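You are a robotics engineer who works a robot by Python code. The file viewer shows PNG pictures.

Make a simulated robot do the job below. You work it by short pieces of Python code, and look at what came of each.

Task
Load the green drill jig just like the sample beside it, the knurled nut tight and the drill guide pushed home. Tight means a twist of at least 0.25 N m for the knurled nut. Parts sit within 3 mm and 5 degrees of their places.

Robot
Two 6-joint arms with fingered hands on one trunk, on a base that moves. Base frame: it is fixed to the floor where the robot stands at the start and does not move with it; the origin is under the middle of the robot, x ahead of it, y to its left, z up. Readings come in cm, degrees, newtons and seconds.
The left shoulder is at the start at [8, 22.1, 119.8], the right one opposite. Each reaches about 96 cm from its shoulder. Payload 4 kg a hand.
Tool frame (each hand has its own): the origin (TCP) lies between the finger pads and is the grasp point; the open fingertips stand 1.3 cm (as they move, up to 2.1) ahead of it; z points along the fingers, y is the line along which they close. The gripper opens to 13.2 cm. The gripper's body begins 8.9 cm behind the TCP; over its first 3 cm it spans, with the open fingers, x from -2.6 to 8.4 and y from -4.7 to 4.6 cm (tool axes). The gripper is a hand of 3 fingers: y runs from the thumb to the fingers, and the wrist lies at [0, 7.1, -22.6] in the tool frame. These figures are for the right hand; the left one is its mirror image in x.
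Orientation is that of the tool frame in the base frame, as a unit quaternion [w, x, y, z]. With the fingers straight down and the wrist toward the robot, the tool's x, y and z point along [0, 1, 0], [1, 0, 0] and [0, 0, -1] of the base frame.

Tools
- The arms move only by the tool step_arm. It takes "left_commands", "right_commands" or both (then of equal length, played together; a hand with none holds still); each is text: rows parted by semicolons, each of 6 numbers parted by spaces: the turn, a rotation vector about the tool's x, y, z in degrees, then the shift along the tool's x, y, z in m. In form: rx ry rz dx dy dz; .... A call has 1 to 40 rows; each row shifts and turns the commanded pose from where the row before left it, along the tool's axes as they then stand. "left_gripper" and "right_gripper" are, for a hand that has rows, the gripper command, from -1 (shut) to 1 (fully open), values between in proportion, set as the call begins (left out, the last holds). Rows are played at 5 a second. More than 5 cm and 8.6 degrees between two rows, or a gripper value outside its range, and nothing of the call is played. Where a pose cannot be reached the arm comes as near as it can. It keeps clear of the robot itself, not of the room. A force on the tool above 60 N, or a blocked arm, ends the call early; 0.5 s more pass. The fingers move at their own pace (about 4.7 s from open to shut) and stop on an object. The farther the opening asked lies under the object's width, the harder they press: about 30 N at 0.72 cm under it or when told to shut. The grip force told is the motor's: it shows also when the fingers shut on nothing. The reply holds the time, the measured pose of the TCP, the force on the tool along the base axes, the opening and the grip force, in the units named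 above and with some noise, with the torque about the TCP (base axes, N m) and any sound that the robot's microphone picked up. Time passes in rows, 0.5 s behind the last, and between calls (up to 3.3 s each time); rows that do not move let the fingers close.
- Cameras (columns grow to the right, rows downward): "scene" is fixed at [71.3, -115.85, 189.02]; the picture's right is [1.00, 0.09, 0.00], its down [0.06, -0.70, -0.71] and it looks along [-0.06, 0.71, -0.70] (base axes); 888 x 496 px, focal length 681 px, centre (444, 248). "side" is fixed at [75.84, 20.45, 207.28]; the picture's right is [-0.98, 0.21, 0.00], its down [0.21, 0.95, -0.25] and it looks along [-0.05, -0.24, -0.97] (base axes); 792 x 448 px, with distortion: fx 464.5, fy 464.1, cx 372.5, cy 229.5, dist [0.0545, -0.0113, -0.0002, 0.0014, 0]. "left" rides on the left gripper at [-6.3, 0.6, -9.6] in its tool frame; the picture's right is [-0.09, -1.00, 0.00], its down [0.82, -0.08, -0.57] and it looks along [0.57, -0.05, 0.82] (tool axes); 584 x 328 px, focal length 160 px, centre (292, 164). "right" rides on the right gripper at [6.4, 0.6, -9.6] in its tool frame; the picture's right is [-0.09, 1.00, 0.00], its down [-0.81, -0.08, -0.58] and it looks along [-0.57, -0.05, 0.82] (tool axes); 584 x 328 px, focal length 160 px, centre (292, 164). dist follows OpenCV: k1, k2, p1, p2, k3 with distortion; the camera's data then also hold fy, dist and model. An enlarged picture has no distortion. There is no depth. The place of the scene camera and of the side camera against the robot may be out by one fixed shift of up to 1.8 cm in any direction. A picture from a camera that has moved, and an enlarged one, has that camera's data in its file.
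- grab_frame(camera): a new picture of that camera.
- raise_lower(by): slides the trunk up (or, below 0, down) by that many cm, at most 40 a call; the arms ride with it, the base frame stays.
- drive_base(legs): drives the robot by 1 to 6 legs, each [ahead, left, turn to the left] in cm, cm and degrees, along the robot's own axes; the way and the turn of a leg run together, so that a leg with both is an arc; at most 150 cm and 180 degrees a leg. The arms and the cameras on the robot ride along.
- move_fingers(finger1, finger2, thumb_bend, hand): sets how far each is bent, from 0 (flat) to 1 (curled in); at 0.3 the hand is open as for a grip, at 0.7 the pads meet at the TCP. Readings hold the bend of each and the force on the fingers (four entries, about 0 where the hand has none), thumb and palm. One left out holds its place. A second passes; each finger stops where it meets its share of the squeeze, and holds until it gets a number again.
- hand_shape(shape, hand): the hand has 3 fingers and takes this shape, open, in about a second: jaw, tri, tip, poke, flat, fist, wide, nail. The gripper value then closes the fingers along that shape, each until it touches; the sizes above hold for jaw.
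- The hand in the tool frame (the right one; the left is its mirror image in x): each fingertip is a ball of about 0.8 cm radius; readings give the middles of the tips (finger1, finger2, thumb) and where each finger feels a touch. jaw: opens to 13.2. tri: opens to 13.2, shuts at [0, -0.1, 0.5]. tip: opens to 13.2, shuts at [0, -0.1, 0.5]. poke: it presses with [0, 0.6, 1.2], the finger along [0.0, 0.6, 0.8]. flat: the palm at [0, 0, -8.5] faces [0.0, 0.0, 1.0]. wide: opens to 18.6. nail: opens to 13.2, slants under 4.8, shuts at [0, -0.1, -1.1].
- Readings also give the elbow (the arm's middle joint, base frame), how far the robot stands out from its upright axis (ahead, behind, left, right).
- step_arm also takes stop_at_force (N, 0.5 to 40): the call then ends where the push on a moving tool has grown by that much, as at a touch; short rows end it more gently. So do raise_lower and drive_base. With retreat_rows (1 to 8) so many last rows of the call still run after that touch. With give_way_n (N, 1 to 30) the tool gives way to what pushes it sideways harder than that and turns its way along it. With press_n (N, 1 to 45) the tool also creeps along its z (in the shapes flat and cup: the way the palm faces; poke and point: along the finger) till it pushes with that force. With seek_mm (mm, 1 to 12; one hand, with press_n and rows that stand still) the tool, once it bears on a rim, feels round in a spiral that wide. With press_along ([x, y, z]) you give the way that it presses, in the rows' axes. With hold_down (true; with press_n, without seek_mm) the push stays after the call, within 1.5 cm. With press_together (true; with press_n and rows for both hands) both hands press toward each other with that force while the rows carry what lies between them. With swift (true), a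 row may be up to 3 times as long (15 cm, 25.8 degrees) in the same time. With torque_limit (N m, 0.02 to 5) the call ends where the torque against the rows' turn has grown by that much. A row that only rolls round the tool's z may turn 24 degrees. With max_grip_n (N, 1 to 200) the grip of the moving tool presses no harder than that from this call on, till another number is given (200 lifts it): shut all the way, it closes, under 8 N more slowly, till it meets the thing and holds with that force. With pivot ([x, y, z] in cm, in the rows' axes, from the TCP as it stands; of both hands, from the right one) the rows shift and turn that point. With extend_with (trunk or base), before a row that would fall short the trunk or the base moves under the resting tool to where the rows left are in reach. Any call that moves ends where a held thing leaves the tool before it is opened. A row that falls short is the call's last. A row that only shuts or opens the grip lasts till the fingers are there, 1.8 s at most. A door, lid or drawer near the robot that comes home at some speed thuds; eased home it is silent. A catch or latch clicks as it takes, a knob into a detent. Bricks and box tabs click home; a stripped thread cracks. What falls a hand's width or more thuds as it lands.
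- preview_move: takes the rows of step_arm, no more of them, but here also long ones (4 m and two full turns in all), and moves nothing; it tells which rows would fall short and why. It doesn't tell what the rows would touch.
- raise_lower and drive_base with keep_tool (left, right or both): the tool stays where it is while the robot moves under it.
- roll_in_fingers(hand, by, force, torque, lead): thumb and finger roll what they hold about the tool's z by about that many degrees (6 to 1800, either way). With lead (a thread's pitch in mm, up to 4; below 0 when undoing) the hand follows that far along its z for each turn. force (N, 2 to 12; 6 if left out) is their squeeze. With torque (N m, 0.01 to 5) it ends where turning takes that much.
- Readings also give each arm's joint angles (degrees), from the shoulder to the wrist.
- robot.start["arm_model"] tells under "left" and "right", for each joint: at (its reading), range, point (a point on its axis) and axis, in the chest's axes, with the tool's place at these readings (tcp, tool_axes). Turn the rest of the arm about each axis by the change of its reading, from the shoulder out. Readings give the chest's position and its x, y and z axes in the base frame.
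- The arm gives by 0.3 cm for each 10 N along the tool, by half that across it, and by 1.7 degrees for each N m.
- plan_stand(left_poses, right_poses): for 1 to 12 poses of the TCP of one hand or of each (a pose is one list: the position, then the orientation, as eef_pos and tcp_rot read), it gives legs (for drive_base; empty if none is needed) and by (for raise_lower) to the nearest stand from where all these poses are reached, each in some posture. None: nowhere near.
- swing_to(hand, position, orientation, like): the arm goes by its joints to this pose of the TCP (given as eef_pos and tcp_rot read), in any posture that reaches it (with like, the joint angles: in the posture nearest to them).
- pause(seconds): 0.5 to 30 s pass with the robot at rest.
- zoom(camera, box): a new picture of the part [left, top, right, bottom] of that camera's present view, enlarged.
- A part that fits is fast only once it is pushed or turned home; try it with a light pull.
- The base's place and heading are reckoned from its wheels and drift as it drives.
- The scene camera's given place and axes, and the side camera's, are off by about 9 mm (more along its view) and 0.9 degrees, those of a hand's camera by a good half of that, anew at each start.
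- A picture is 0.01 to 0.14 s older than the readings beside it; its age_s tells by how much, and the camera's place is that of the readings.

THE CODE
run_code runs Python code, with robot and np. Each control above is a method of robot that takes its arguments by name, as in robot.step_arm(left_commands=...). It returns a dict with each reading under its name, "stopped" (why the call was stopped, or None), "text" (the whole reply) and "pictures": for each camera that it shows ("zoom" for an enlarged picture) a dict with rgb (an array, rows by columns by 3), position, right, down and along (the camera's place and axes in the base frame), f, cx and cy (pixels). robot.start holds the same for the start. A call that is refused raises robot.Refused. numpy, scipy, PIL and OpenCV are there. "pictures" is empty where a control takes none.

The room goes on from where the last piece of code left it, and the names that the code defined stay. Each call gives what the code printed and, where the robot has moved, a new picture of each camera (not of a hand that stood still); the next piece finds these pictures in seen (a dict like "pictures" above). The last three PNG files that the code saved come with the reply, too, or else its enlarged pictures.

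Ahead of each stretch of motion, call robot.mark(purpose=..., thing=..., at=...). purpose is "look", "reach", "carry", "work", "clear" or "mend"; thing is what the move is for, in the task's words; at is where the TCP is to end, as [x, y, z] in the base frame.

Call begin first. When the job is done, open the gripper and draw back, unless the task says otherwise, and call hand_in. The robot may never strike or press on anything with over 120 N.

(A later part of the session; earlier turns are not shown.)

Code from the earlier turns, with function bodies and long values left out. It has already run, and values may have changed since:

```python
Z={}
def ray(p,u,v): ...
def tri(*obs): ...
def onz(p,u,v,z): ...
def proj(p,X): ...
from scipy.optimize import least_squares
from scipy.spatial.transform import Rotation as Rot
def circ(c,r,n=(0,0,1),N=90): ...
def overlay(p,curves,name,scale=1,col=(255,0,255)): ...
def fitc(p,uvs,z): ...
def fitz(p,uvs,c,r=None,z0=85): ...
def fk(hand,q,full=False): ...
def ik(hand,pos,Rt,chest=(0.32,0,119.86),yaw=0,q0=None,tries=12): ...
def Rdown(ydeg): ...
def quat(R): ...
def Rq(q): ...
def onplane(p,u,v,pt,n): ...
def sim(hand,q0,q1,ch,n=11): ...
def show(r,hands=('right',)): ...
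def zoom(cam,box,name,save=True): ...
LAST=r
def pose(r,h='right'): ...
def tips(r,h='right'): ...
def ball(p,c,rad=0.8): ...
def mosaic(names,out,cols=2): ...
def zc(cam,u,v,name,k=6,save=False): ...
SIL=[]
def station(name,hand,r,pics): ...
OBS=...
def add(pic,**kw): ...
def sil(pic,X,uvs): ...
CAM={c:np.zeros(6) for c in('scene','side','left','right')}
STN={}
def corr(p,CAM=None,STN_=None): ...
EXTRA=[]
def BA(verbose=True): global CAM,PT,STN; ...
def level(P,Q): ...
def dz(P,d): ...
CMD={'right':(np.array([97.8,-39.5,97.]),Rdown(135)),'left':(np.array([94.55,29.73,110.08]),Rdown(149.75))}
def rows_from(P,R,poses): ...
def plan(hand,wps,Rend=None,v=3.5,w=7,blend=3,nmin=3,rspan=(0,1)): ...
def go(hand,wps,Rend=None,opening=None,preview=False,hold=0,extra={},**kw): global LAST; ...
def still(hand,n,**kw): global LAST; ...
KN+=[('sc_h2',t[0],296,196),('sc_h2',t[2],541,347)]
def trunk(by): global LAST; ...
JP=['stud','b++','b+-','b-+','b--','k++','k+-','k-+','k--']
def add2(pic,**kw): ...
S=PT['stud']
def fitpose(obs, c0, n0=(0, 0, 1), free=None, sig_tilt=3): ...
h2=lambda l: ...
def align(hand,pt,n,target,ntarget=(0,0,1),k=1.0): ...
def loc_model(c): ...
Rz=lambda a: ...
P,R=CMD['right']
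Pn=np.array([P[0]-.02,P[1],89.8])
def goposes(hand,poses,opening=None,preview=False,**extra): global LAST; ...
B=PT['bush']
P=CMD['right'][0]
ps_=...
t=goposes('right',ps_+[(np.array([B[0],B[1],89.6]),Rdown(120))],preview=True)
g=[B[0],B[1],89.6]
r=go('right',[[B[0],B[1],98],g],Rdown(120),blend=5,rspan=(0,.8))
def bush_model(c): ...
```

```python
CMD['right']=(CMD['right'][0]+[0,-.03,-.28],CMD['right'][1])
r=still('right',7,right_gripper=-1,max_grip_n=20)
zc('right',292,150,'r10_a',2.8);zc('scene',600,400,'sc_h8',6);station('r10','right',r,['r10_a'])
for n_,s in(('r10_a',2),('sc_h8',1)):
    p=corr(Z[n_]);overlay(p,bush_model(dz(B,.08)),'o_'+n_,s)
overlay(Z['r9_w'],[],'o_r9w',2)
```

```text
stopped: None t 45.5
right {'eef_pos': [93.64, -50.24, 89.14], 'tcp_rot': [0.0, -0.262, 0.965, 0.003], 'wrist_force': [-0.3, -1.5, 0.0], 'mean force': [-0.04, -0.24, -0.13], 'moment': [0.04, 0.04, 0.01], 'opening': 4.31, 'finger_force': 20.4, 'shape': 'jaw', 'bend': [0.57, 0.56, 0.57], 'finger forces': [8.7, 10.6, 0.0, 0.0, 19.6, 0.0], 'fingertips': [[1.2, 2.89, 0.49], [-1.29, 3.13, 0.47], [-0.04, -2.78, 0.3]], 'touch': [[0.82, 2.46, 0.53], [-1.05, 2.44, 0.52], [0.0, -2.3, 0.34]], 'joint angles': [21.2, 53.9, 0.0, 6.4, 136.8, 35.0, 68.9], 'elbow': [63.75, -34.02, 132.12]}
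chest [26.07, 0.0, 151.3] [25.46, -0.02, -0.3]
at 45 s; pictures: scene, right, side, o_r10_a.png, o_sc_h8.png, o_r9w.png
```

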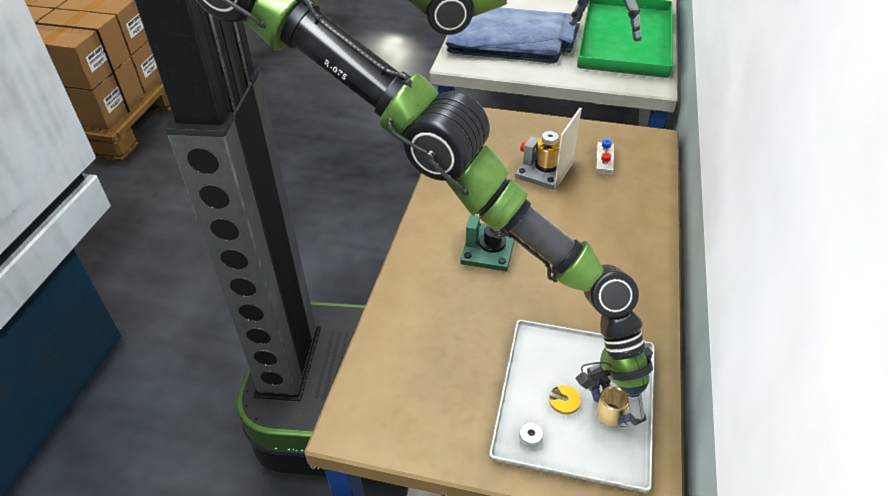

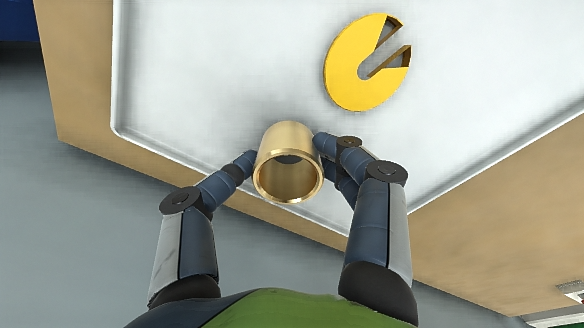

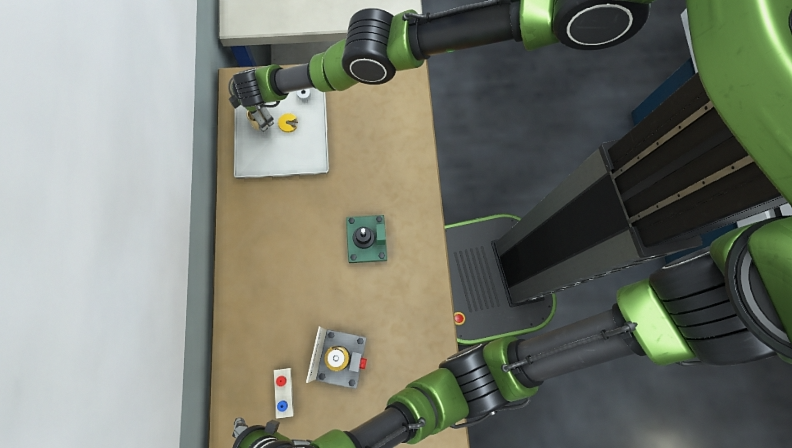

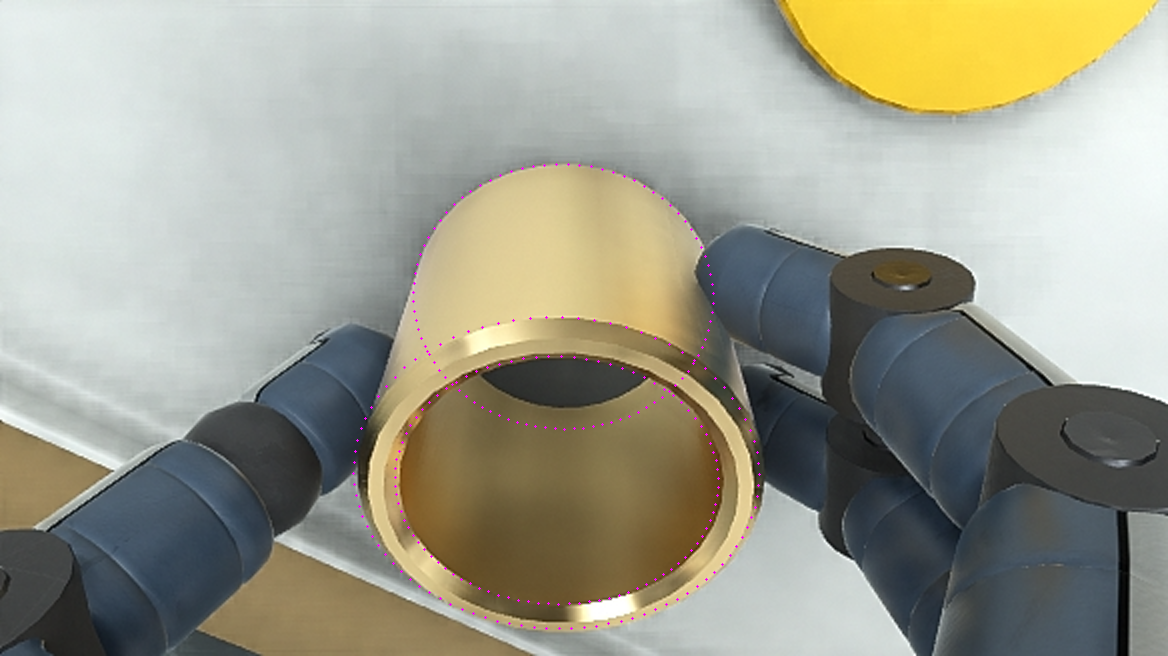

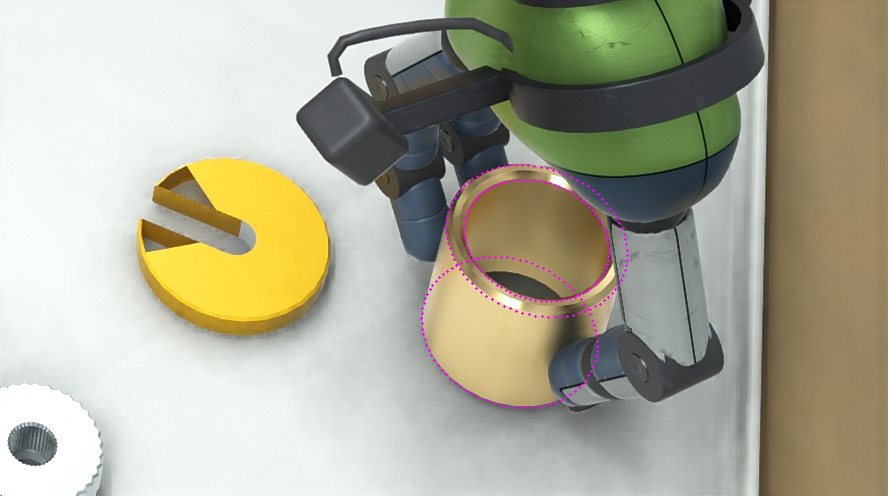

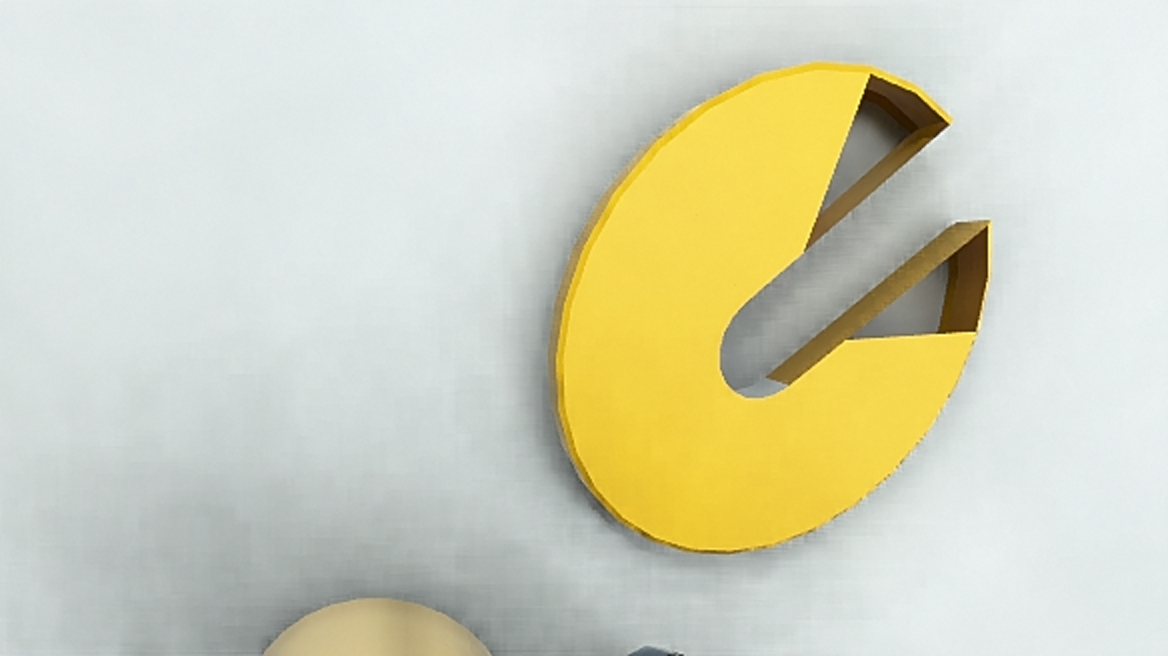

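```python
add2('r9_w',w1=(949,124),w2=(990,221),w3=(871,74),w4=(976,331));add('sc_t2',w2=(185,266),w1=(173,299),w4=(219,246),w3=(177,333));add('sd_t2',w3=(532,115),w4=(515,182))
P=CMD['right'][0];off=Rz(-20)@(P-B)*[1,1,0];print(off)
A=np.array([S[0],S[1],0])+off+[.05,-.05,0]
robot.mark(purpose='carry',thing='brass bush',at=[A[0],A[1],91.3])
p1=plan('right',[dz(P,6),dz(A,100.0)],Rdown(108),blend=4,rspan=(.1,1))
sv=CMD['right'];CMD['right']=p1[-1];p2=plan('right',[dz(A,94.9)],Rdown(98),nmin=6);CMD['right']=sv
t=goposes('right',p1+p2,preview=True)
if 'every row' in t:
    r=goposes('right',p1+p2)
    zc('right',292,128,'r11_a',2);zc('scene',495,228,'sc_h9',6);station('r11','right',r,['r11_a'])
    for n_,s in(('r11_a',2),('sc_h9',1)):
        p=corr(Z[n_]);overlay(p,[PT[k] for k in JP]+bush_model([S[0],S[1],96.95]),'o_'+n_,s)
```

```text
[-0.01 -0.03 -0.  ]
26 rows: right hand would fall short: row 2, 3, 4, 5, 6, 7, 8, 9, 10, 11, 12, 13, 14, 15, 16, 17, 18, 19, 20, 22, 23, 24, 25, 26 (row 2: joint 3 at its end (1 is at the shoulder); short by 1.6 cm and 0.0 degrees; another posture of the arm reaches the last pose; with extend_with the robot looks for a place from which the rows are in reach)
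right fingertips at the last pose, as now bent (base frame): [[70.0, -7.3, 94.5], [72.4, -6.8, 94.5], [72.0, -12.8, 94.7]]
at 45 s; pictures: scene, side
```

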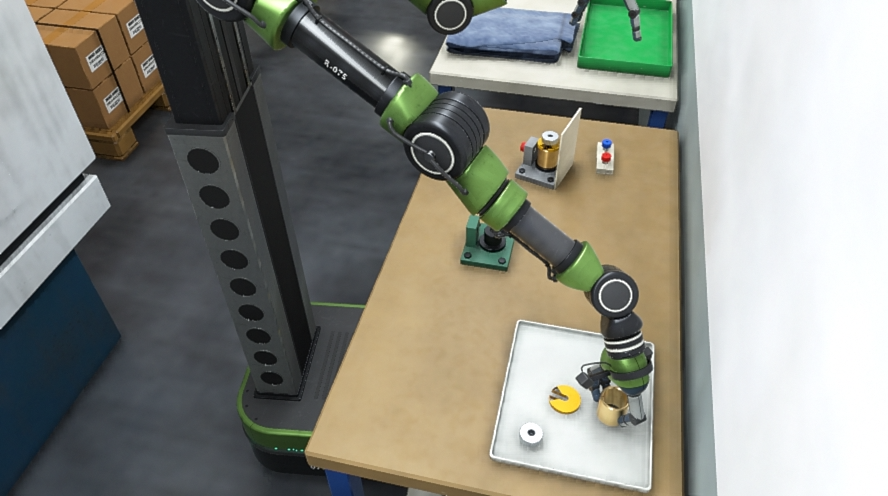

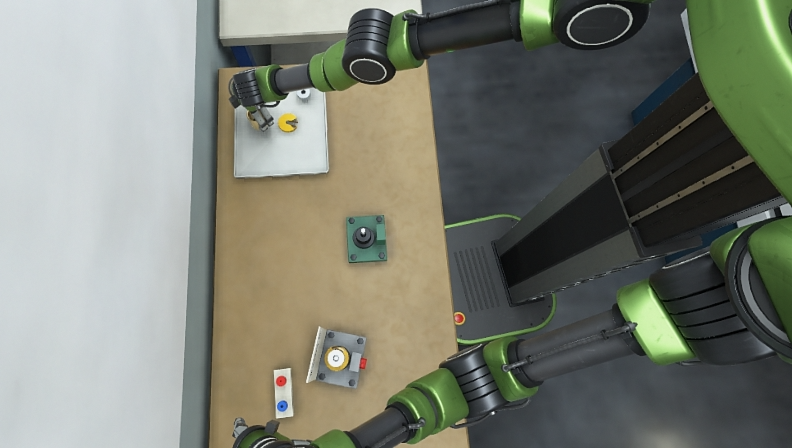

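```python
chn=np.array([26.05,0,154.3])
s=ik('right',dz(A,101),Rdown(104),chn,-.3,q0=[-27,5,0,98,139,106,88]);print(s)
sim('right',r['right_joint angles'],s[0],chn,16)
```

```text
[array([-27.88,   5.06,   0.  , 101.57, 137.86, 111.45,  89.18])]
0.0 tcp [ 94. -50.  93.] elb [ 64. -34. 135.] wr [ 90. -44. 115.]
0.1 tcp [ 95. -47.  92.] elb [ 64. -32. 134.] wr [ 91. -41. 115.]
0.1 tcp [ 95. -44.  92.] elb [ 63. -30. 132.] wr [ 92. -37. 115.]
0.2 tcp [ 95. -41.  92.] elb [ 62. -28. 130.] wr [ 92. -34. 115.]
0.3 tcp [ 95. -38.  92.] elb [ 61. -26. 129.] wr [ 92. -30. 115.]
0.3 tcp [ 95. -35.  93.] elb [ 60. -24. 127.] wr [ 92. -27. 115.]
0.4 tcp [ 94. -31.  93.] elb [ 58. -23. 126.] wr [ 91. -24. 115.]
0.5 tcp [ 92. -28.  94.] elb [ 56. -21. 124.] wr [ 90. -20. 116.]
0.5 tcp [ 91. -25.  94.] elb [ 55. -20. 123.] wr [ 88. -17. 116.]
0.6 tcp [ 89. -22.  95.] elb [ 53. -19. 122.] wr [ 86. -15. 117.]
0.7 tcp [ 87. -20.  96.] elb [ 51. -19. 121.] wr [ 84. -12. 118.]
0.7 tcp [ 84. -17.  97.] elb [ 49. -18. 120.] wr [ 82.  -9. 119.]
0.8 tcp [ 81. -15.  97.] elb [ 46. -18. 119.] wr [ 79.  -7. 120.]
0.9 tcp [ 78. -13.  99.] elb [ 44. -18. 118.] wr [ 76.  -6. 121.]
0.9 tcp [ 75. -11. 100.] elb [ 42. -18. 118.] wr [ 73.  -4. 122.]
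1.0 tcp [ 72. -10. 101.] elb [ 40. -19. 117.] wr [ 70.  -3. 124.]
at 45 s; pictures: none, as the robot has not moved
```

```python
def swing(hand,pos,R,q0):
    global LAST
    s=ik(hand,pos,R,LAST['chest position'],-.3,q0=q0);print(s)
    r=robot.swing_to(hand=hand,position=[float(x) for x in pos],orientation=quat(R),like=s[0].tolist());LAST=r;show(r,(hand,))
    CMD[hand]=(np.array(pos,float),R) if r['stopped'] is None else pose(r,hand)
    return r
r=trunk(3)
r=swing('right',dz(A,100.5)+[5.5,-3,0],Rdown(106),[-22,8,0,92,139,103,88])
if r['stopped'] is None:
    ps_=plan('right',[dz(A,100.5),dz(A,94.9)],Rdown(98),nmin=10,blend=1.5,rspan=(.4,1))
    t=goposes('right',ps_,preview=True)
    if 'every row' in t:
        r=goposes('right',ps_)
        zc('right',292,128,'r11_a',2);zc('scene',495,228,'sc_h9',6);station('r11','right',r,['r11_a'])
        for n_,s in(('r11_a',2),('sc_h9',1)):
            p=corr(Z[n_]);overlay(p,[PT[k] for k in JP]+bush_model([S[0],S[1],96.95]),'o_'+n_,s)
```

```text
stopped: None t 46.7
right {'eef_pos': [93.65, -50.1, 92.12], 'tcp_rot': [0.0, -0.262, 0.965, 0.003], 'wrist_force': [0.6, 0.4, -2.8], 'moment': [0.0, -0.01, 0.03], 'opening': 4.31, 'finger_force': 20.5, 'shape': 'jaw', 'bend': [0.57, 0.56, 0.57], 'finger forces': [8.4, 10.8, 0.1, 0.0, 19.1, 0.0], 'fingertips': [[1.2, 2.89, 0.49], [-1.29, 3.13, 0.47], [-0.04, -2.78, 0.3]], 'touch': [[0.84, 2.46, 0.53], [-1.07, 2.49, 0.47], [-0.08, -2.29, 0.38]], 'joint angles': [21.1, 53.6, 0.0, 6.8, 136.8, 35.1, 68.9], 'elbow': [63.63, -33.74, 135.47]}
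chest [26.22, -0.14, 154.33] [25.46, -0.02, -0.3]
right err [-0.03 -0.03 -0.2 ]
left err [ 0.22 -0.02 -0.08]
[array([-21.48,  10.09,   0.  ,  94.33, 138.64, 104.42,  84.38])]
stopped: None t 49.7
right {'eef_pos': [77.28, -13.14, 100.44], 'tcp_rot': [0.002, -0.14, 0.99, -0.001], 'wrist_force': [-0.2, 0.1, -4.1], 'moment': [0.03, 0.0, 0.0], 'opening': 4.31, 'finger_force': 20.0, 'shape': 'jaw', 'bend': [0.57, 0.56, 0.57], 'finger forces': [8.5, 10.7, 0.0, 0.0, 19.1, 0.1], 'fingertips': [[1.2, 2.89, 0.49], [-1.29, 3.13, 0.47], [-0.04, -2.78, 0.3]], 'touch': [[0.76, 2.56, 0.4], [-1.12, 2.64, 0.49], [-0.06, -2.3, 0.28]], 'joint angles': [-21.2, 10.0, 0.0, 95.0, 138.4, 104.1, 84.0], 'elbow': [43.14, -18.52, 117.93]}
chest [25.96, 0.09, 154.37] [25.46, -0.02, -0.3]
10 rows: every row is in reach
stopped: None t 52.4
right {'eef_pos': [71.74, -10.02, 94.9], 'tcp_rot': [0.001, -0.071, 0.997, -0.001], 'wrist_force': [-0.4, 0.1, -3.7], 'moment': [-0.01, 0.0, 0.01], 'opening': 4.31, 'finger_force': 19.5, 'shape': 'jaw', 'bend': [0.57, 0.56, 0.57], 'finger forces': [8.6, 10.5, 0.0, 0.0, 19.2, 0.0], 'fingertips': [[1.2, 2.89, 0.49], [-1.29, 3.13, 0.47], [-0.04, -2.78, 0.3]], 'touch': [[0.8, 2.42, 0.53], [-1.08, 2.46, 0.5], [-0.07, -2.32, 0.33]], 'joint angles': [-27.6, 5.1, 0.0, 91.6, 140.3, 107.2, 100.8], 'elbow': [39.74, -18.64, 117.39]}
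chest [25.94, 0.09, 154.37] [25.46, -0.02, -0.3]
err [0.03 0.07 0.  ] [-0.11 -0.12  0.15]
at 52 s; pictures: scene, right, left, side, o_r11_a.png, o_sc_h9.png
```

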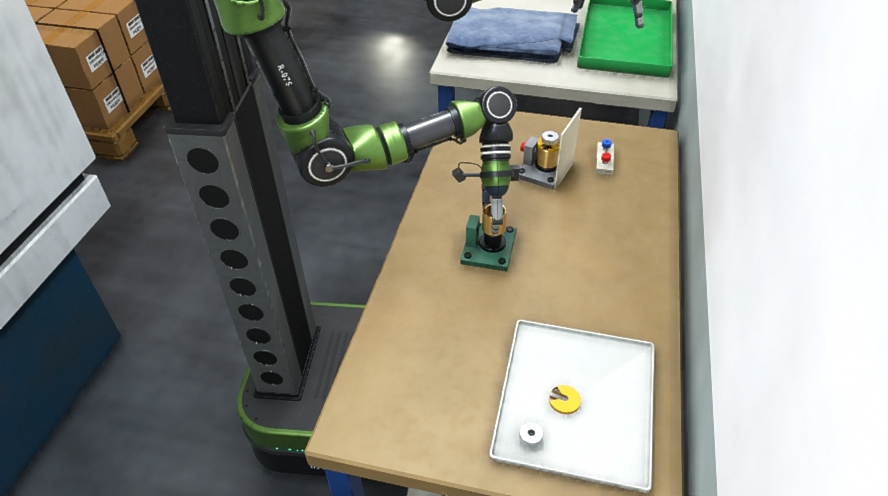

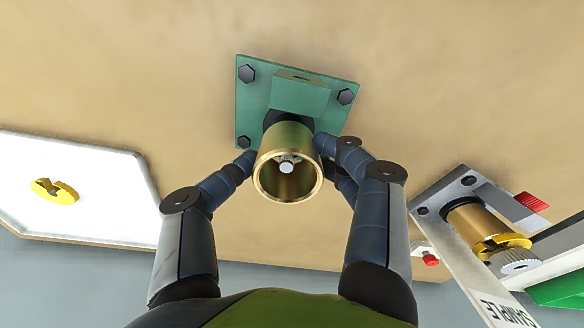

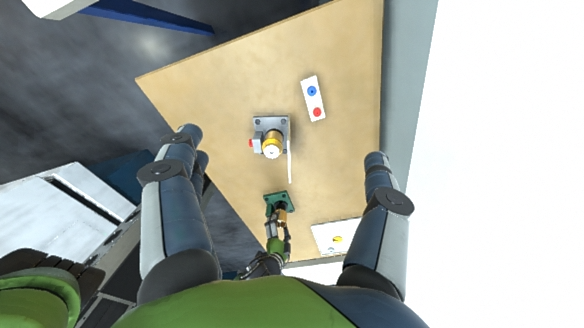

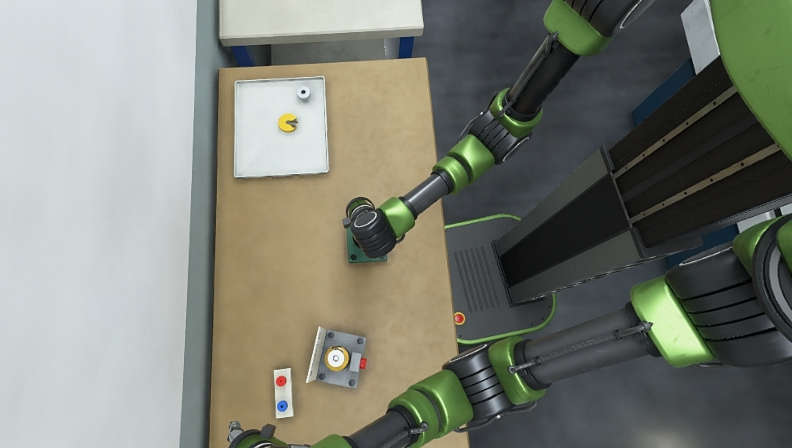

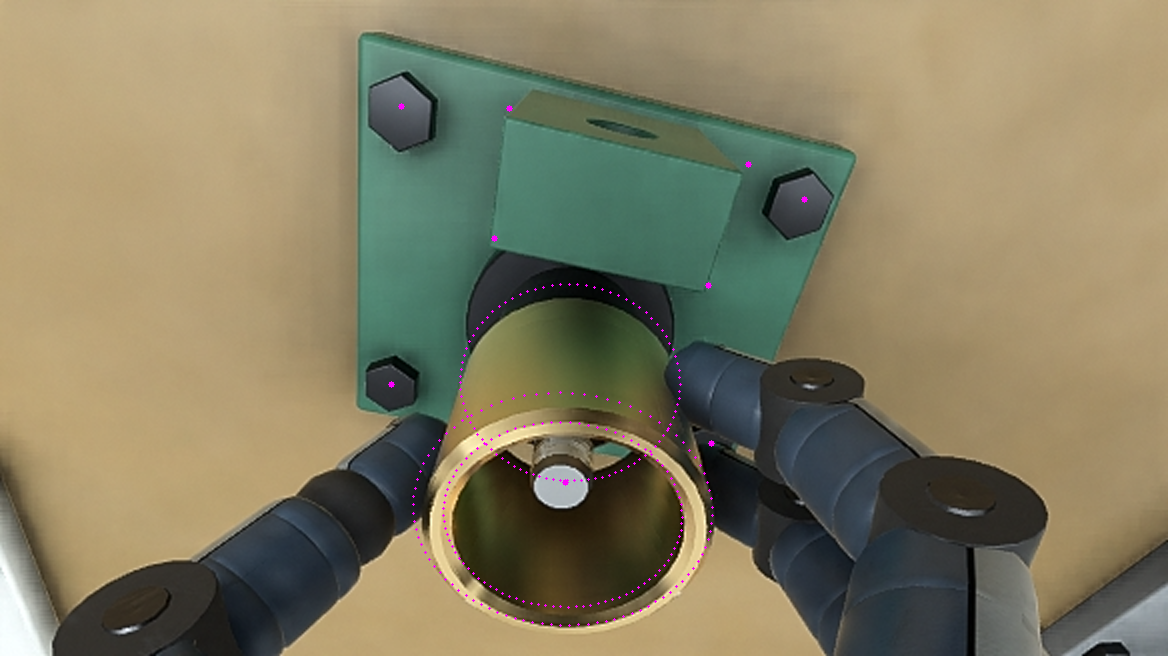

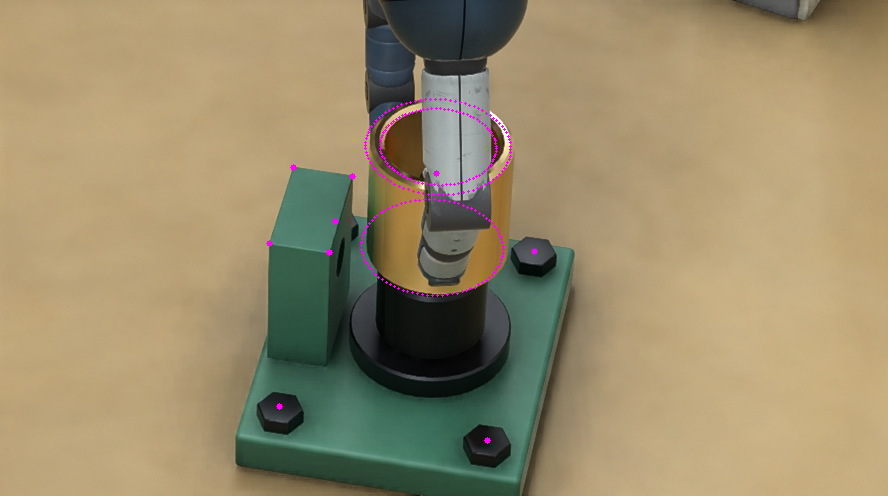

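```python
add2('r11_a',bMM=(400,112),bPM=(389,387),bMP=(801,205),kMM=(506,117),kMP=(741,173),kPP=(704,291),kPM=(491,245),stud=(561,486.5),holeout=(622,129))
def fitst(st):
    ob=[o for o in OBS if Z[o[0]].get('st')==st and o[1] in PT]
    def f(x):
        return np.r_[np.concatenate([proj(corr(Z[a],None,{st:x}),PT[k])-[u,v] for a,k,u,v in ob]),x[:3]/.15,x[3:]/.12]
    s=least_squares(f,np.zeros(6));STN[st]=s.x;print(st,s.x,s.fun.round(1))
fitst('r11')
c,n=fitpose([('r11_a',-.1,2.5,h2([(421,520),(712,520),(567,407),(567,634)])),
 ('r11_a',-4.8,2.5,h2([(573,297),(500,319),(645,319)])),
 ('sc_h9',-4.8,2.5,[(440,296),(400,287),(485,284),(367,248),(511,250)]),('sc_h9',-.1,2.5,[(369,146),(513,149),(400,108)])],[S[0],S[1],96.9])
print(c,n*100,c-4.9*n-S)
cl,nl=fitpose([('sc_h9',-3.9,2.86,[(430,397),(380,384),(480,386)]),('sc_h9',-3.1,2.86,[(350,323),(511,329)]),('r11_a',-3.1,2.86,h2([(466,320),(675,325),(480,272)]))],[S[0],S[1],91.45],sig_tilt=.01);print(cl-S,cl)
```

```text
r11 [-0.    0.    0.05 -0.13  0.07  0.03] [-0.4  0.3  0.4  0.5 -0.3  0.1 -0.1 -0.2  0.7 -0.5 -0.4  0.   0.  -0.1  0.1 -0.  -0.   0.   0.4 -1.1  0.6  0.3]
res [ 0.4  0.1  1.8 -1.6 -0.2 -0.5 -2.2 -0.8  0.   0.2 -0.1 -2.2 -0.6  1.6  0.4  0.3 -0.2]
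[71.79 -9.87 96.86] [-1.4   0.86 99.99] [ 0.2   0.09 -3.67]
res [ 0.1 -0.2 -0.1 -0.4 -1.2 -0.1 -1.6 -0.8  0.   0. ]
[ 0.08 -0.05 -4.16] [ 71.75 -10.07  91.47]
at 52 s; pictures: none, as the robot has not moved
```

```python
Pn,Rn=align('right',c-4.9*n,n,[71.72,-10.04,91.7],k=.8)
robot.mark(purpose='carry',thing='brass bush',at=[Pn[0],Pn[1],91.4])
ps_=plan('right',[Pn],Rn,nmin=2);sv=CMD['right'];CMD['right']=ps_[-1];ps_+=plan('right',[dz(Pn,-3.7)],Rn,nmin=12);CMD['right']=sv
r=goposes('right',ps_,stop_at_force=9)
zc('right',292,140,'r12_a',2);zc('scene',495,228,'sc_h10',6);station('r12','right',r,['r12_a'])
for n_,s in(('r12_a',2),('sc_h10',1)):
    p=corr(Z[n_]);overlay(p,[PT[k] for k in JP]+bush_model([71.72,-10.04,93.35]),'o_'+n_,s)
```

```text
stopped: None t 55.4
right {'eef_pos': [71.61, -10.25, 91.27], 'tcp_rot': [-0.003, -0.07, 0.998, 0.004], 'wrist_force': [-0.8, -0.8, 4.7], 'moment': [0.08, 0.03, 0.01], 'opening': 4.34, 'finger_force': 19.8, 'shape': 'jaw', 'bend': [0.58, 0.57, 0.57], 'finger forces': [9.9, 10.8, 0.0, 0.0, 20.6, 0.0], 'fingertips': [[1.2, 2.89, 0.49], [-1.16, 3.0, 0.53], [-0.04, -2.88, 0.32]], 'touch': [[0.75, 2.36, 0.45], [-1.12, 2.46, 0.5], [-0.11, -2.29, 0.33]], 'joint angles': [-27.1, 5.3, 0.0, 85.5, 141.9, 102.5, 104.0], 'elbow': [39.72, -19.27, 117.26]}
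chest [25.87, 0.0, 154.31] [25.46, -0.02, -0.3]
err [ 0.01 -0.02  0.33] [ 0.04 -0.27  0.02]
at 55 s; pictures: scene, right, side, o_r12_a.png, o_sc_h10.png
```

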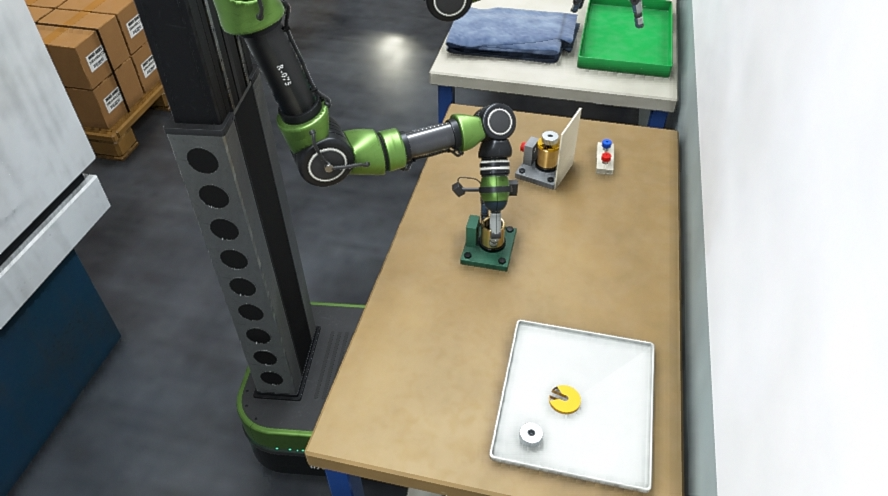

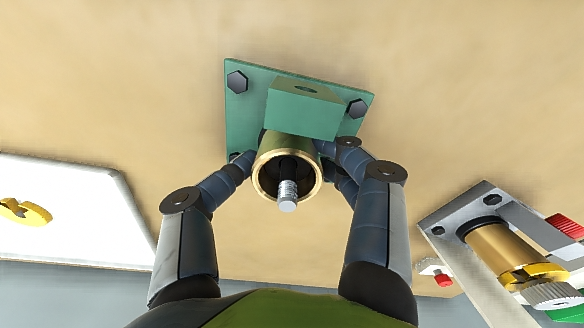

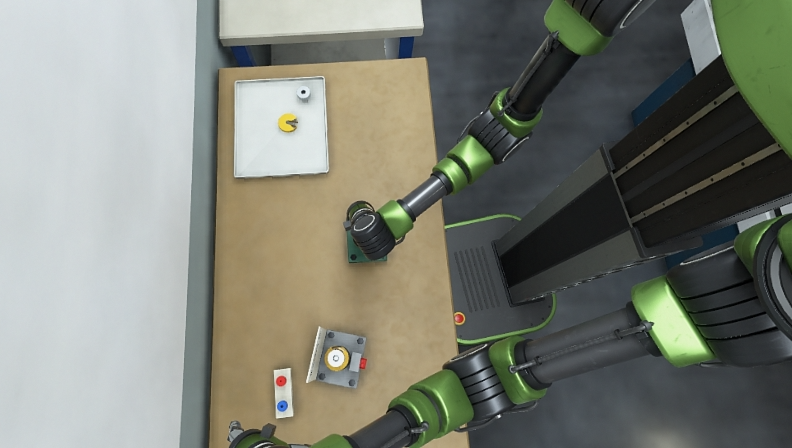

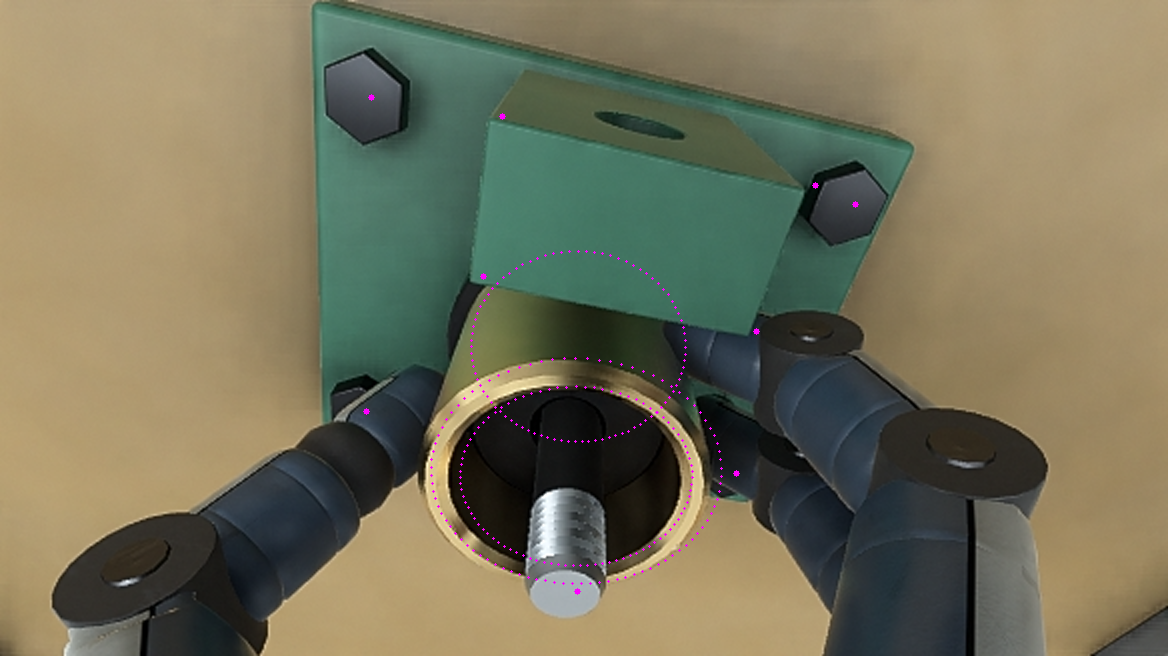

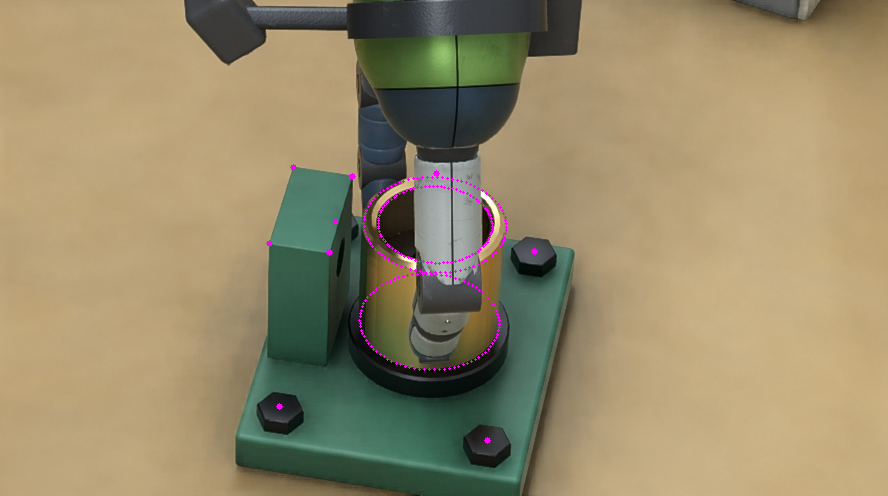

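```python
add2('r12_a',bMM=(363,97),bMP=(849,206),kMM=(490,121),kMP=(803,190),kPP=(748,334),kPM=(472,280),stud=(565,594),holeout=(639,125))
import inspect
def BA(verbose=True):
    global CAM,STN,PT
    names=sorted({o[1] for o in OBS});names=[n for n in names if sum(o[1]==n for o in OBS)>1]
    used={o[0] for o in OBS+KN+SIL}
    sts=sorted({Z[a]['st'] for a in used if 'st' in Z[a]});cams=['scene','side','left','right']
    X0=[PT[n] if n in PT else tri(*[(corr(Z[a]),u,v) for a,k,u,v in OBS if k==n])[0] for n in names]
    x0=np.r_[np.ravel([CAM[c] for c in cams]),np.zeros(3),np.ravel([STN.get(s,np.zeros(6)) for s in sts]),0.8,np.ravel(X0)]
    G={}
    for a,k,u,v in OBS:
        if k in names: G.setdefault(a,[]).append((names.index(k),u,v,3 if k[0]=='p' else 1.2))
    G={a:np.array(g) for a,g in G.items()}
    def unpack(x):
        C={c:x[6*i:6*i+6] for i,c in enumerate(cams)};sh=x[24:27];S={s:x[27+6*i:33+6*i] for i,s in enumerate(sts)}
        j=27+6*len(sts);return C,sh,S,x[j],x[j+1:].reshape(-1,3)
    def f(x,lab=None):
        C,sh,S,rad,X_=unpack(x);P=dict(zip(names,X_));Q={n:corr(Z[n],C,S) for n in used};res=[]
        def put(l,e):
            res.append(np.ravel(e))
            if lab is not None and np.abs(e).max()>2: lab.append((l,np.round(e,1)))
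        for a,g in G.items(): put(a,(proj(Q[a],X_[g[:,0].astype(int)])-g[:,1:3])/g[:,3:])
        for a,X,u,v in KN:
            d=np.linalg.norm(X-Q[a]['position']);put((a,'kn'),(proj(Q[a],X)-[u,v])*d/Q[a]['f']/.15)
        for a,X,u,v in SIL:
            o,d=ray(Q[a],u,v);e=X-o;put((a,'sil'),(np.sqrt(e@e-(e@d)**2)-rad)/.2)
        for c in cams:
            if c in('scene','side'): put(c,np.r_[C[c][:3]/.6,(C[c][3:]-sh)/.8])
            else: put(c,np.r_[C[c][:3]/.4,C[c][3:]/.5])
        put('sh',sh/1.2)
        for s in sts: put(s,np.r_[S[s][:3]/.15,S[s][3:]/.09])
        for g in EXTRA: put('extra',g(P,Q))
        return np.concatenate(res)
    s=least_squares(f,x0,loss='soft_l1',f_scale=2,max_nfev=25)
    CAM,sh,STN_,rad,X_=unpack(s.x);STN.update(STN_);PT=dict(zip(names,X_))
    lab=[];f(s.x,lab);print('cost',s.cost,len(s.fun),lab,CAM)
    for n in (names if verbose is True else verbose or []): print(n,PT[n])
BA(['stud','w1','w2','w3','w4','nut','holein','holeout','red','k--','k-+','b--','b+-','b++','b-+']);S=PT['stud']
hd=lambda v:np.degrees(np.arctan2(v[1],v[0]))
print('slot',hd(PT['w2']-PT['w1'])+90,hd(PT['w4']-PT['w3'])+90)
JA=(hd(PT['b++']-PT['b+-']+PT['b-+']-PT['b--'])-90+hd(PT['b++']+PT['b+-']-PT['b-+']-PT['b--']))/2
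SA=(hd(PT['s_b++']-PT['s_b+-']+PT['s_b-+']-PT['s_b--'])-90+hd(PT['s_b++']+PT['s_b+-']-PT['s_b-+']-PT['s_b--']))/2
print('jig',JA,'sample',SA)
zw=(PT['w3'][2]+PT['w4'][2])/2
print(fitc(corr(Z['r9_w']),h2([(820,62),(700,105),(600,216),(557,360),(595,500),(720,552),(860,503),(950,392)]),zw-.05),fitc(corr(Z['sc_t2']),[(255,239),(360,325),(275,402),(178,340),(330,265),(215,385)],zw-.05))
zc('side',338,355,'sd_s3',14,True);zc('scene',548,146,'sc_s3',14,True);zc('right',535,270,'r12_s',4,True);Z['r12_s']['st']='r12'
```

```text
cost 39.77461475064514 468 [('left', array([ 0.8,  0.8, -0.5, -1.3,  0. , -2. ]))] {'scene': array([ 0.3 ,  0.55, -0.17, -0.04, -0.97,  0.72]), 'side': array([-0.55,  0.07,  0.16, -0.25, -0.93, -0.14]), 'left': array([ 0.34,  0.32, -0.19, -0.65,  0.02, -1.02]), 'right': array([ 0.41,  0.12, -0.56,  0.46,  0.49, -0.72])}
stud [ 71.69 -10.02  95.67]
w1 [ 83.12 -47.43  87.16]
w2 [ 83.53 -46.15  87.  ]
w3 [ 83.2  -48.6   87.18]
w4 [ 84.51 -45.5   87.23]
nut [ 79.78 -55.78  88.18]
holein [68.43 -9.49 91.07]
holeout [66.31 -9.2  91.06]
red [98.41 20.84 89.94]
k-- [ 66.01 -11.24  93.11]
k-+ [66.61 -7.16 93.09]
b-- [ 66.61 -14.29  88.09]
b+- [ 73.95 -15.39  88.09]
b++ [75.43 -5.49 88.09]
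b-+ [68.1  -4.39 88.09]
slot 162.43525207701254 157.11882764968038
jig -8.502862231509788 sample -23.566212946718302
(array([ 85.84, -47.89,   2.8 ]), np.float64(0.03505023292305687)) (array([ 85.82, -47.91,   2.8 ]), np.float64(0.05217665978246888))
at 55 s; pictures: sd_s3.png, sc_s3.png, r12_s.png
```

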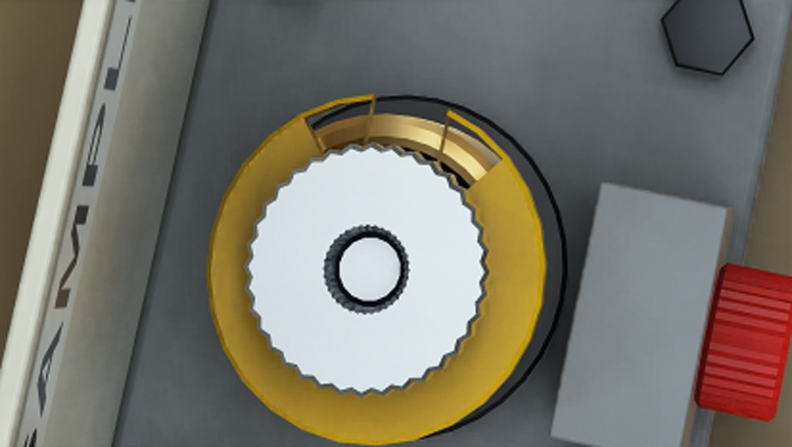

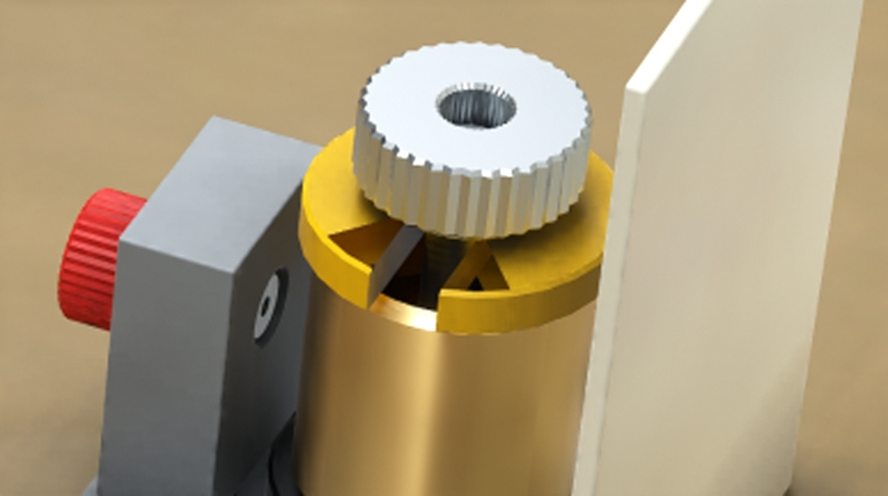

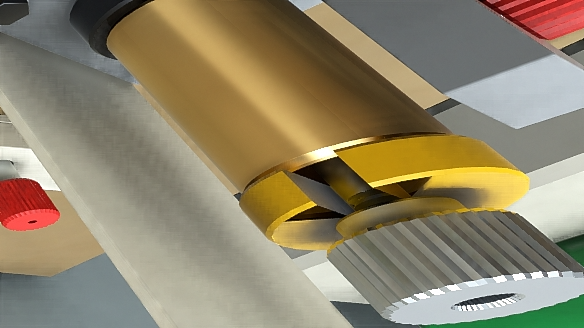

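```python
W=np.array([85.83,-47.9,87.2]);P=CMD['right'][0]
robot.mark(purpose='clear',thing='brass bush',at=[P[0],P[1],99.5])
r=robot.hand_shape(shape='nail',hand='right');LAST=r;show(r)
ps_=plan('right',[[P[0],P[1],102],[W[0],W[1],102]],Rdown(64),blend=3,rspan=(.35,1))
t=goposes('right',ps_,preview=True)
print(ik('right',[W[0],W[1],88],Rdown(64),[26,0,144.3],-.3,q0=[18,36,0,48,141,93,103]))
```

```text
stopped: None t 56.3
right {'eef_pos': [71.51, -10.05, 90.98], 'tcp_rot': [-0.003, -0.071, 0.997, 0.003], 'wrist_force': [0.1, 0.8, 0.3], 'moment': [-0.01, 0.0, -0.01], 'opening': 13.05, 'finger_force': 0.0, 'shape': 'nail', 'bend': [0.31, 0.31, 0.3], 'finger forces': [0.0, 0.0, 0.0, 0.0, 0.0, 0.1], 'fingertips': [[1.16, 7.13, 0.66], [-1.14, 7.12, 0.58], [0.0, -7.11, 0.5]], 'joint angles': [-27.1, 5.1, 0.0, 85.1, 141.9, 102.2, 104.3], 'elbow': [40.16, -18.98, 117.16]}
chest [25.94, 0.03, 154.22] [25.46, -0.02, -0.3]
20 rows: every row is in reach
[array([ 19.  ,  34.87,   0.  ,  52.63, 140.19,  92.47,  96.66])]
at 56 s; pictures: scene, right, side
```

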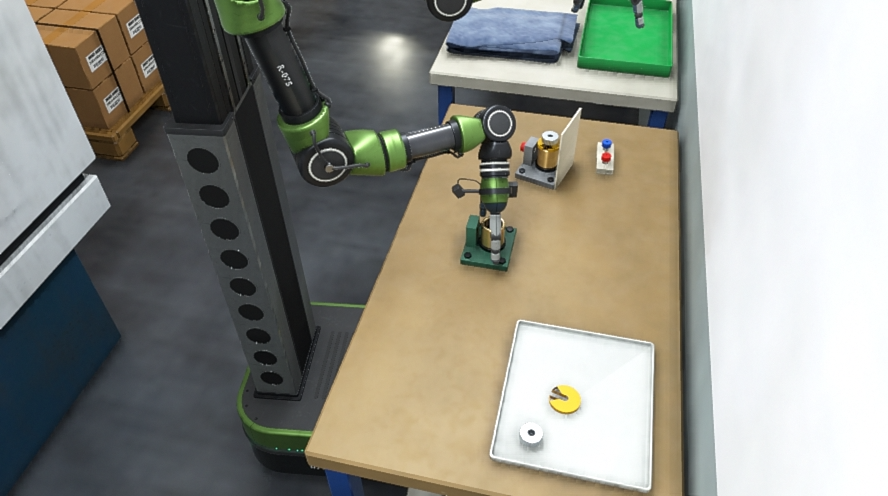

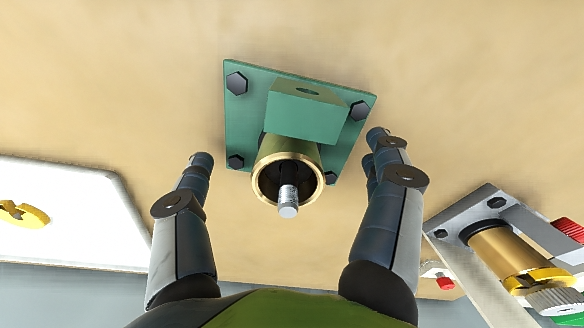

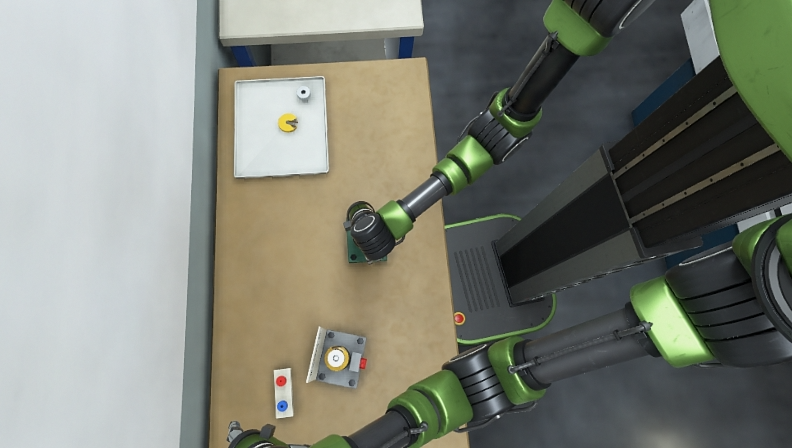

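```python
ps_=plan('right',[[P[0],P[1],102],[W[0],W[1],99.6]],Rdown(64),blend=3,rspan=(.35,1))
t=goposes('right',ps_,preview=True)
if 'every row' in t:
    robot.mark(purpose='reach',thing='yellow slotted washer',at=[W[0],W[1],87.6])
    r=goposes('right',ps_,opening=6.5)
    if r['stopped'] is None and max(t_[2] for t_ in r['right_fingertips'])<1.2:
        r=trunk(-10.5)
        zc('right',292,150,'r13_a',2.8);zc('scene',565,392,'sc_h11',6);station('r13','right',r,['r13_a'])
        def wash_model(c): return [circ(dz(c,-.05),2.8),circ(dz(c,-.75),2.8),circ(c,.65)]
        for n_,s in(('r13_a',2),('sc_h11',1)):
            p=corr(Z[n_]);overlay(p,wash_model(W)+[ball(p,t,.75) for t in tips(r)],'o_'+n_,s)
```

```text
20 rows: every row is in reach
stopped: None t 61.7
right {'eef_pos': [85.86, -47.92, 99.57], 'tcp_rot': [-0.002, 0.223, 0.975, 0.001], 'wrist_force': [0.8, 0.6, -1.5], 'moment': [0.02, 0.01, 0.03], 'opening': 6.47, 'finger_force': 0.0, 'shape': 'nail', 'bend': [0.51, 0.51, 0.48], 'finger forces': [0.0, 0.1, 0.1, 0.0, 0.0, 0.1], 'fingertips': [[1.16, 4.02, 0.03], [-1.2, 3.99, 0.06], [0.03, -4.09, -0.14]], 'joint angles': [19.1, 34.3, 0.0, 56.8, 140.2, 94.9, 94.3], 'elbow': [56.22, -29.93, 125.74]}
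chest [25.98, 0.03, 154.39] [25.46, -0.02, -0.3]
err [ 0.03 -0.02 -0.03] [0.16 0.2  0.23]
stopped: None t 63.7
right {'eef_pos': [86.02, -47.9, 88.96], 'tcp_rot': [-0.001, 0.223, 0.975, 0.001], 'wrist_force': [0.0, -0.5, -0.6], 'moment': [-0.01, -0.02, -0.02], 'opening': 6.47, 'finger_force': 0.1, 'shape': 'nail', 'bend': [0.51, 0.51, 0.48], 'finger forces': [0.0, 0.0, 0.0, 0.0, 0.0, 0.1], 'fingertips': [[1.16, 4.02, 0.03], [-1.2, 3.99, 0.06], [0.03, -4.09, -0.14]], 'joint angles': [19.0, 34.4, 0.0, 56.5, 140.2, 94.8, 94.4], 'elbow': [56.55, -30.14, 114.82]}
chest [25.97, 0.01, 143.75] [25.46, -0.02, -0.3]
right err [ 0.19  0.   -0.14]
left err [ 0.02 -0.09  0.06]
at 64 s; pictures: scene, right, left, side, o_r13_a.png, o_sc_h11.png
```

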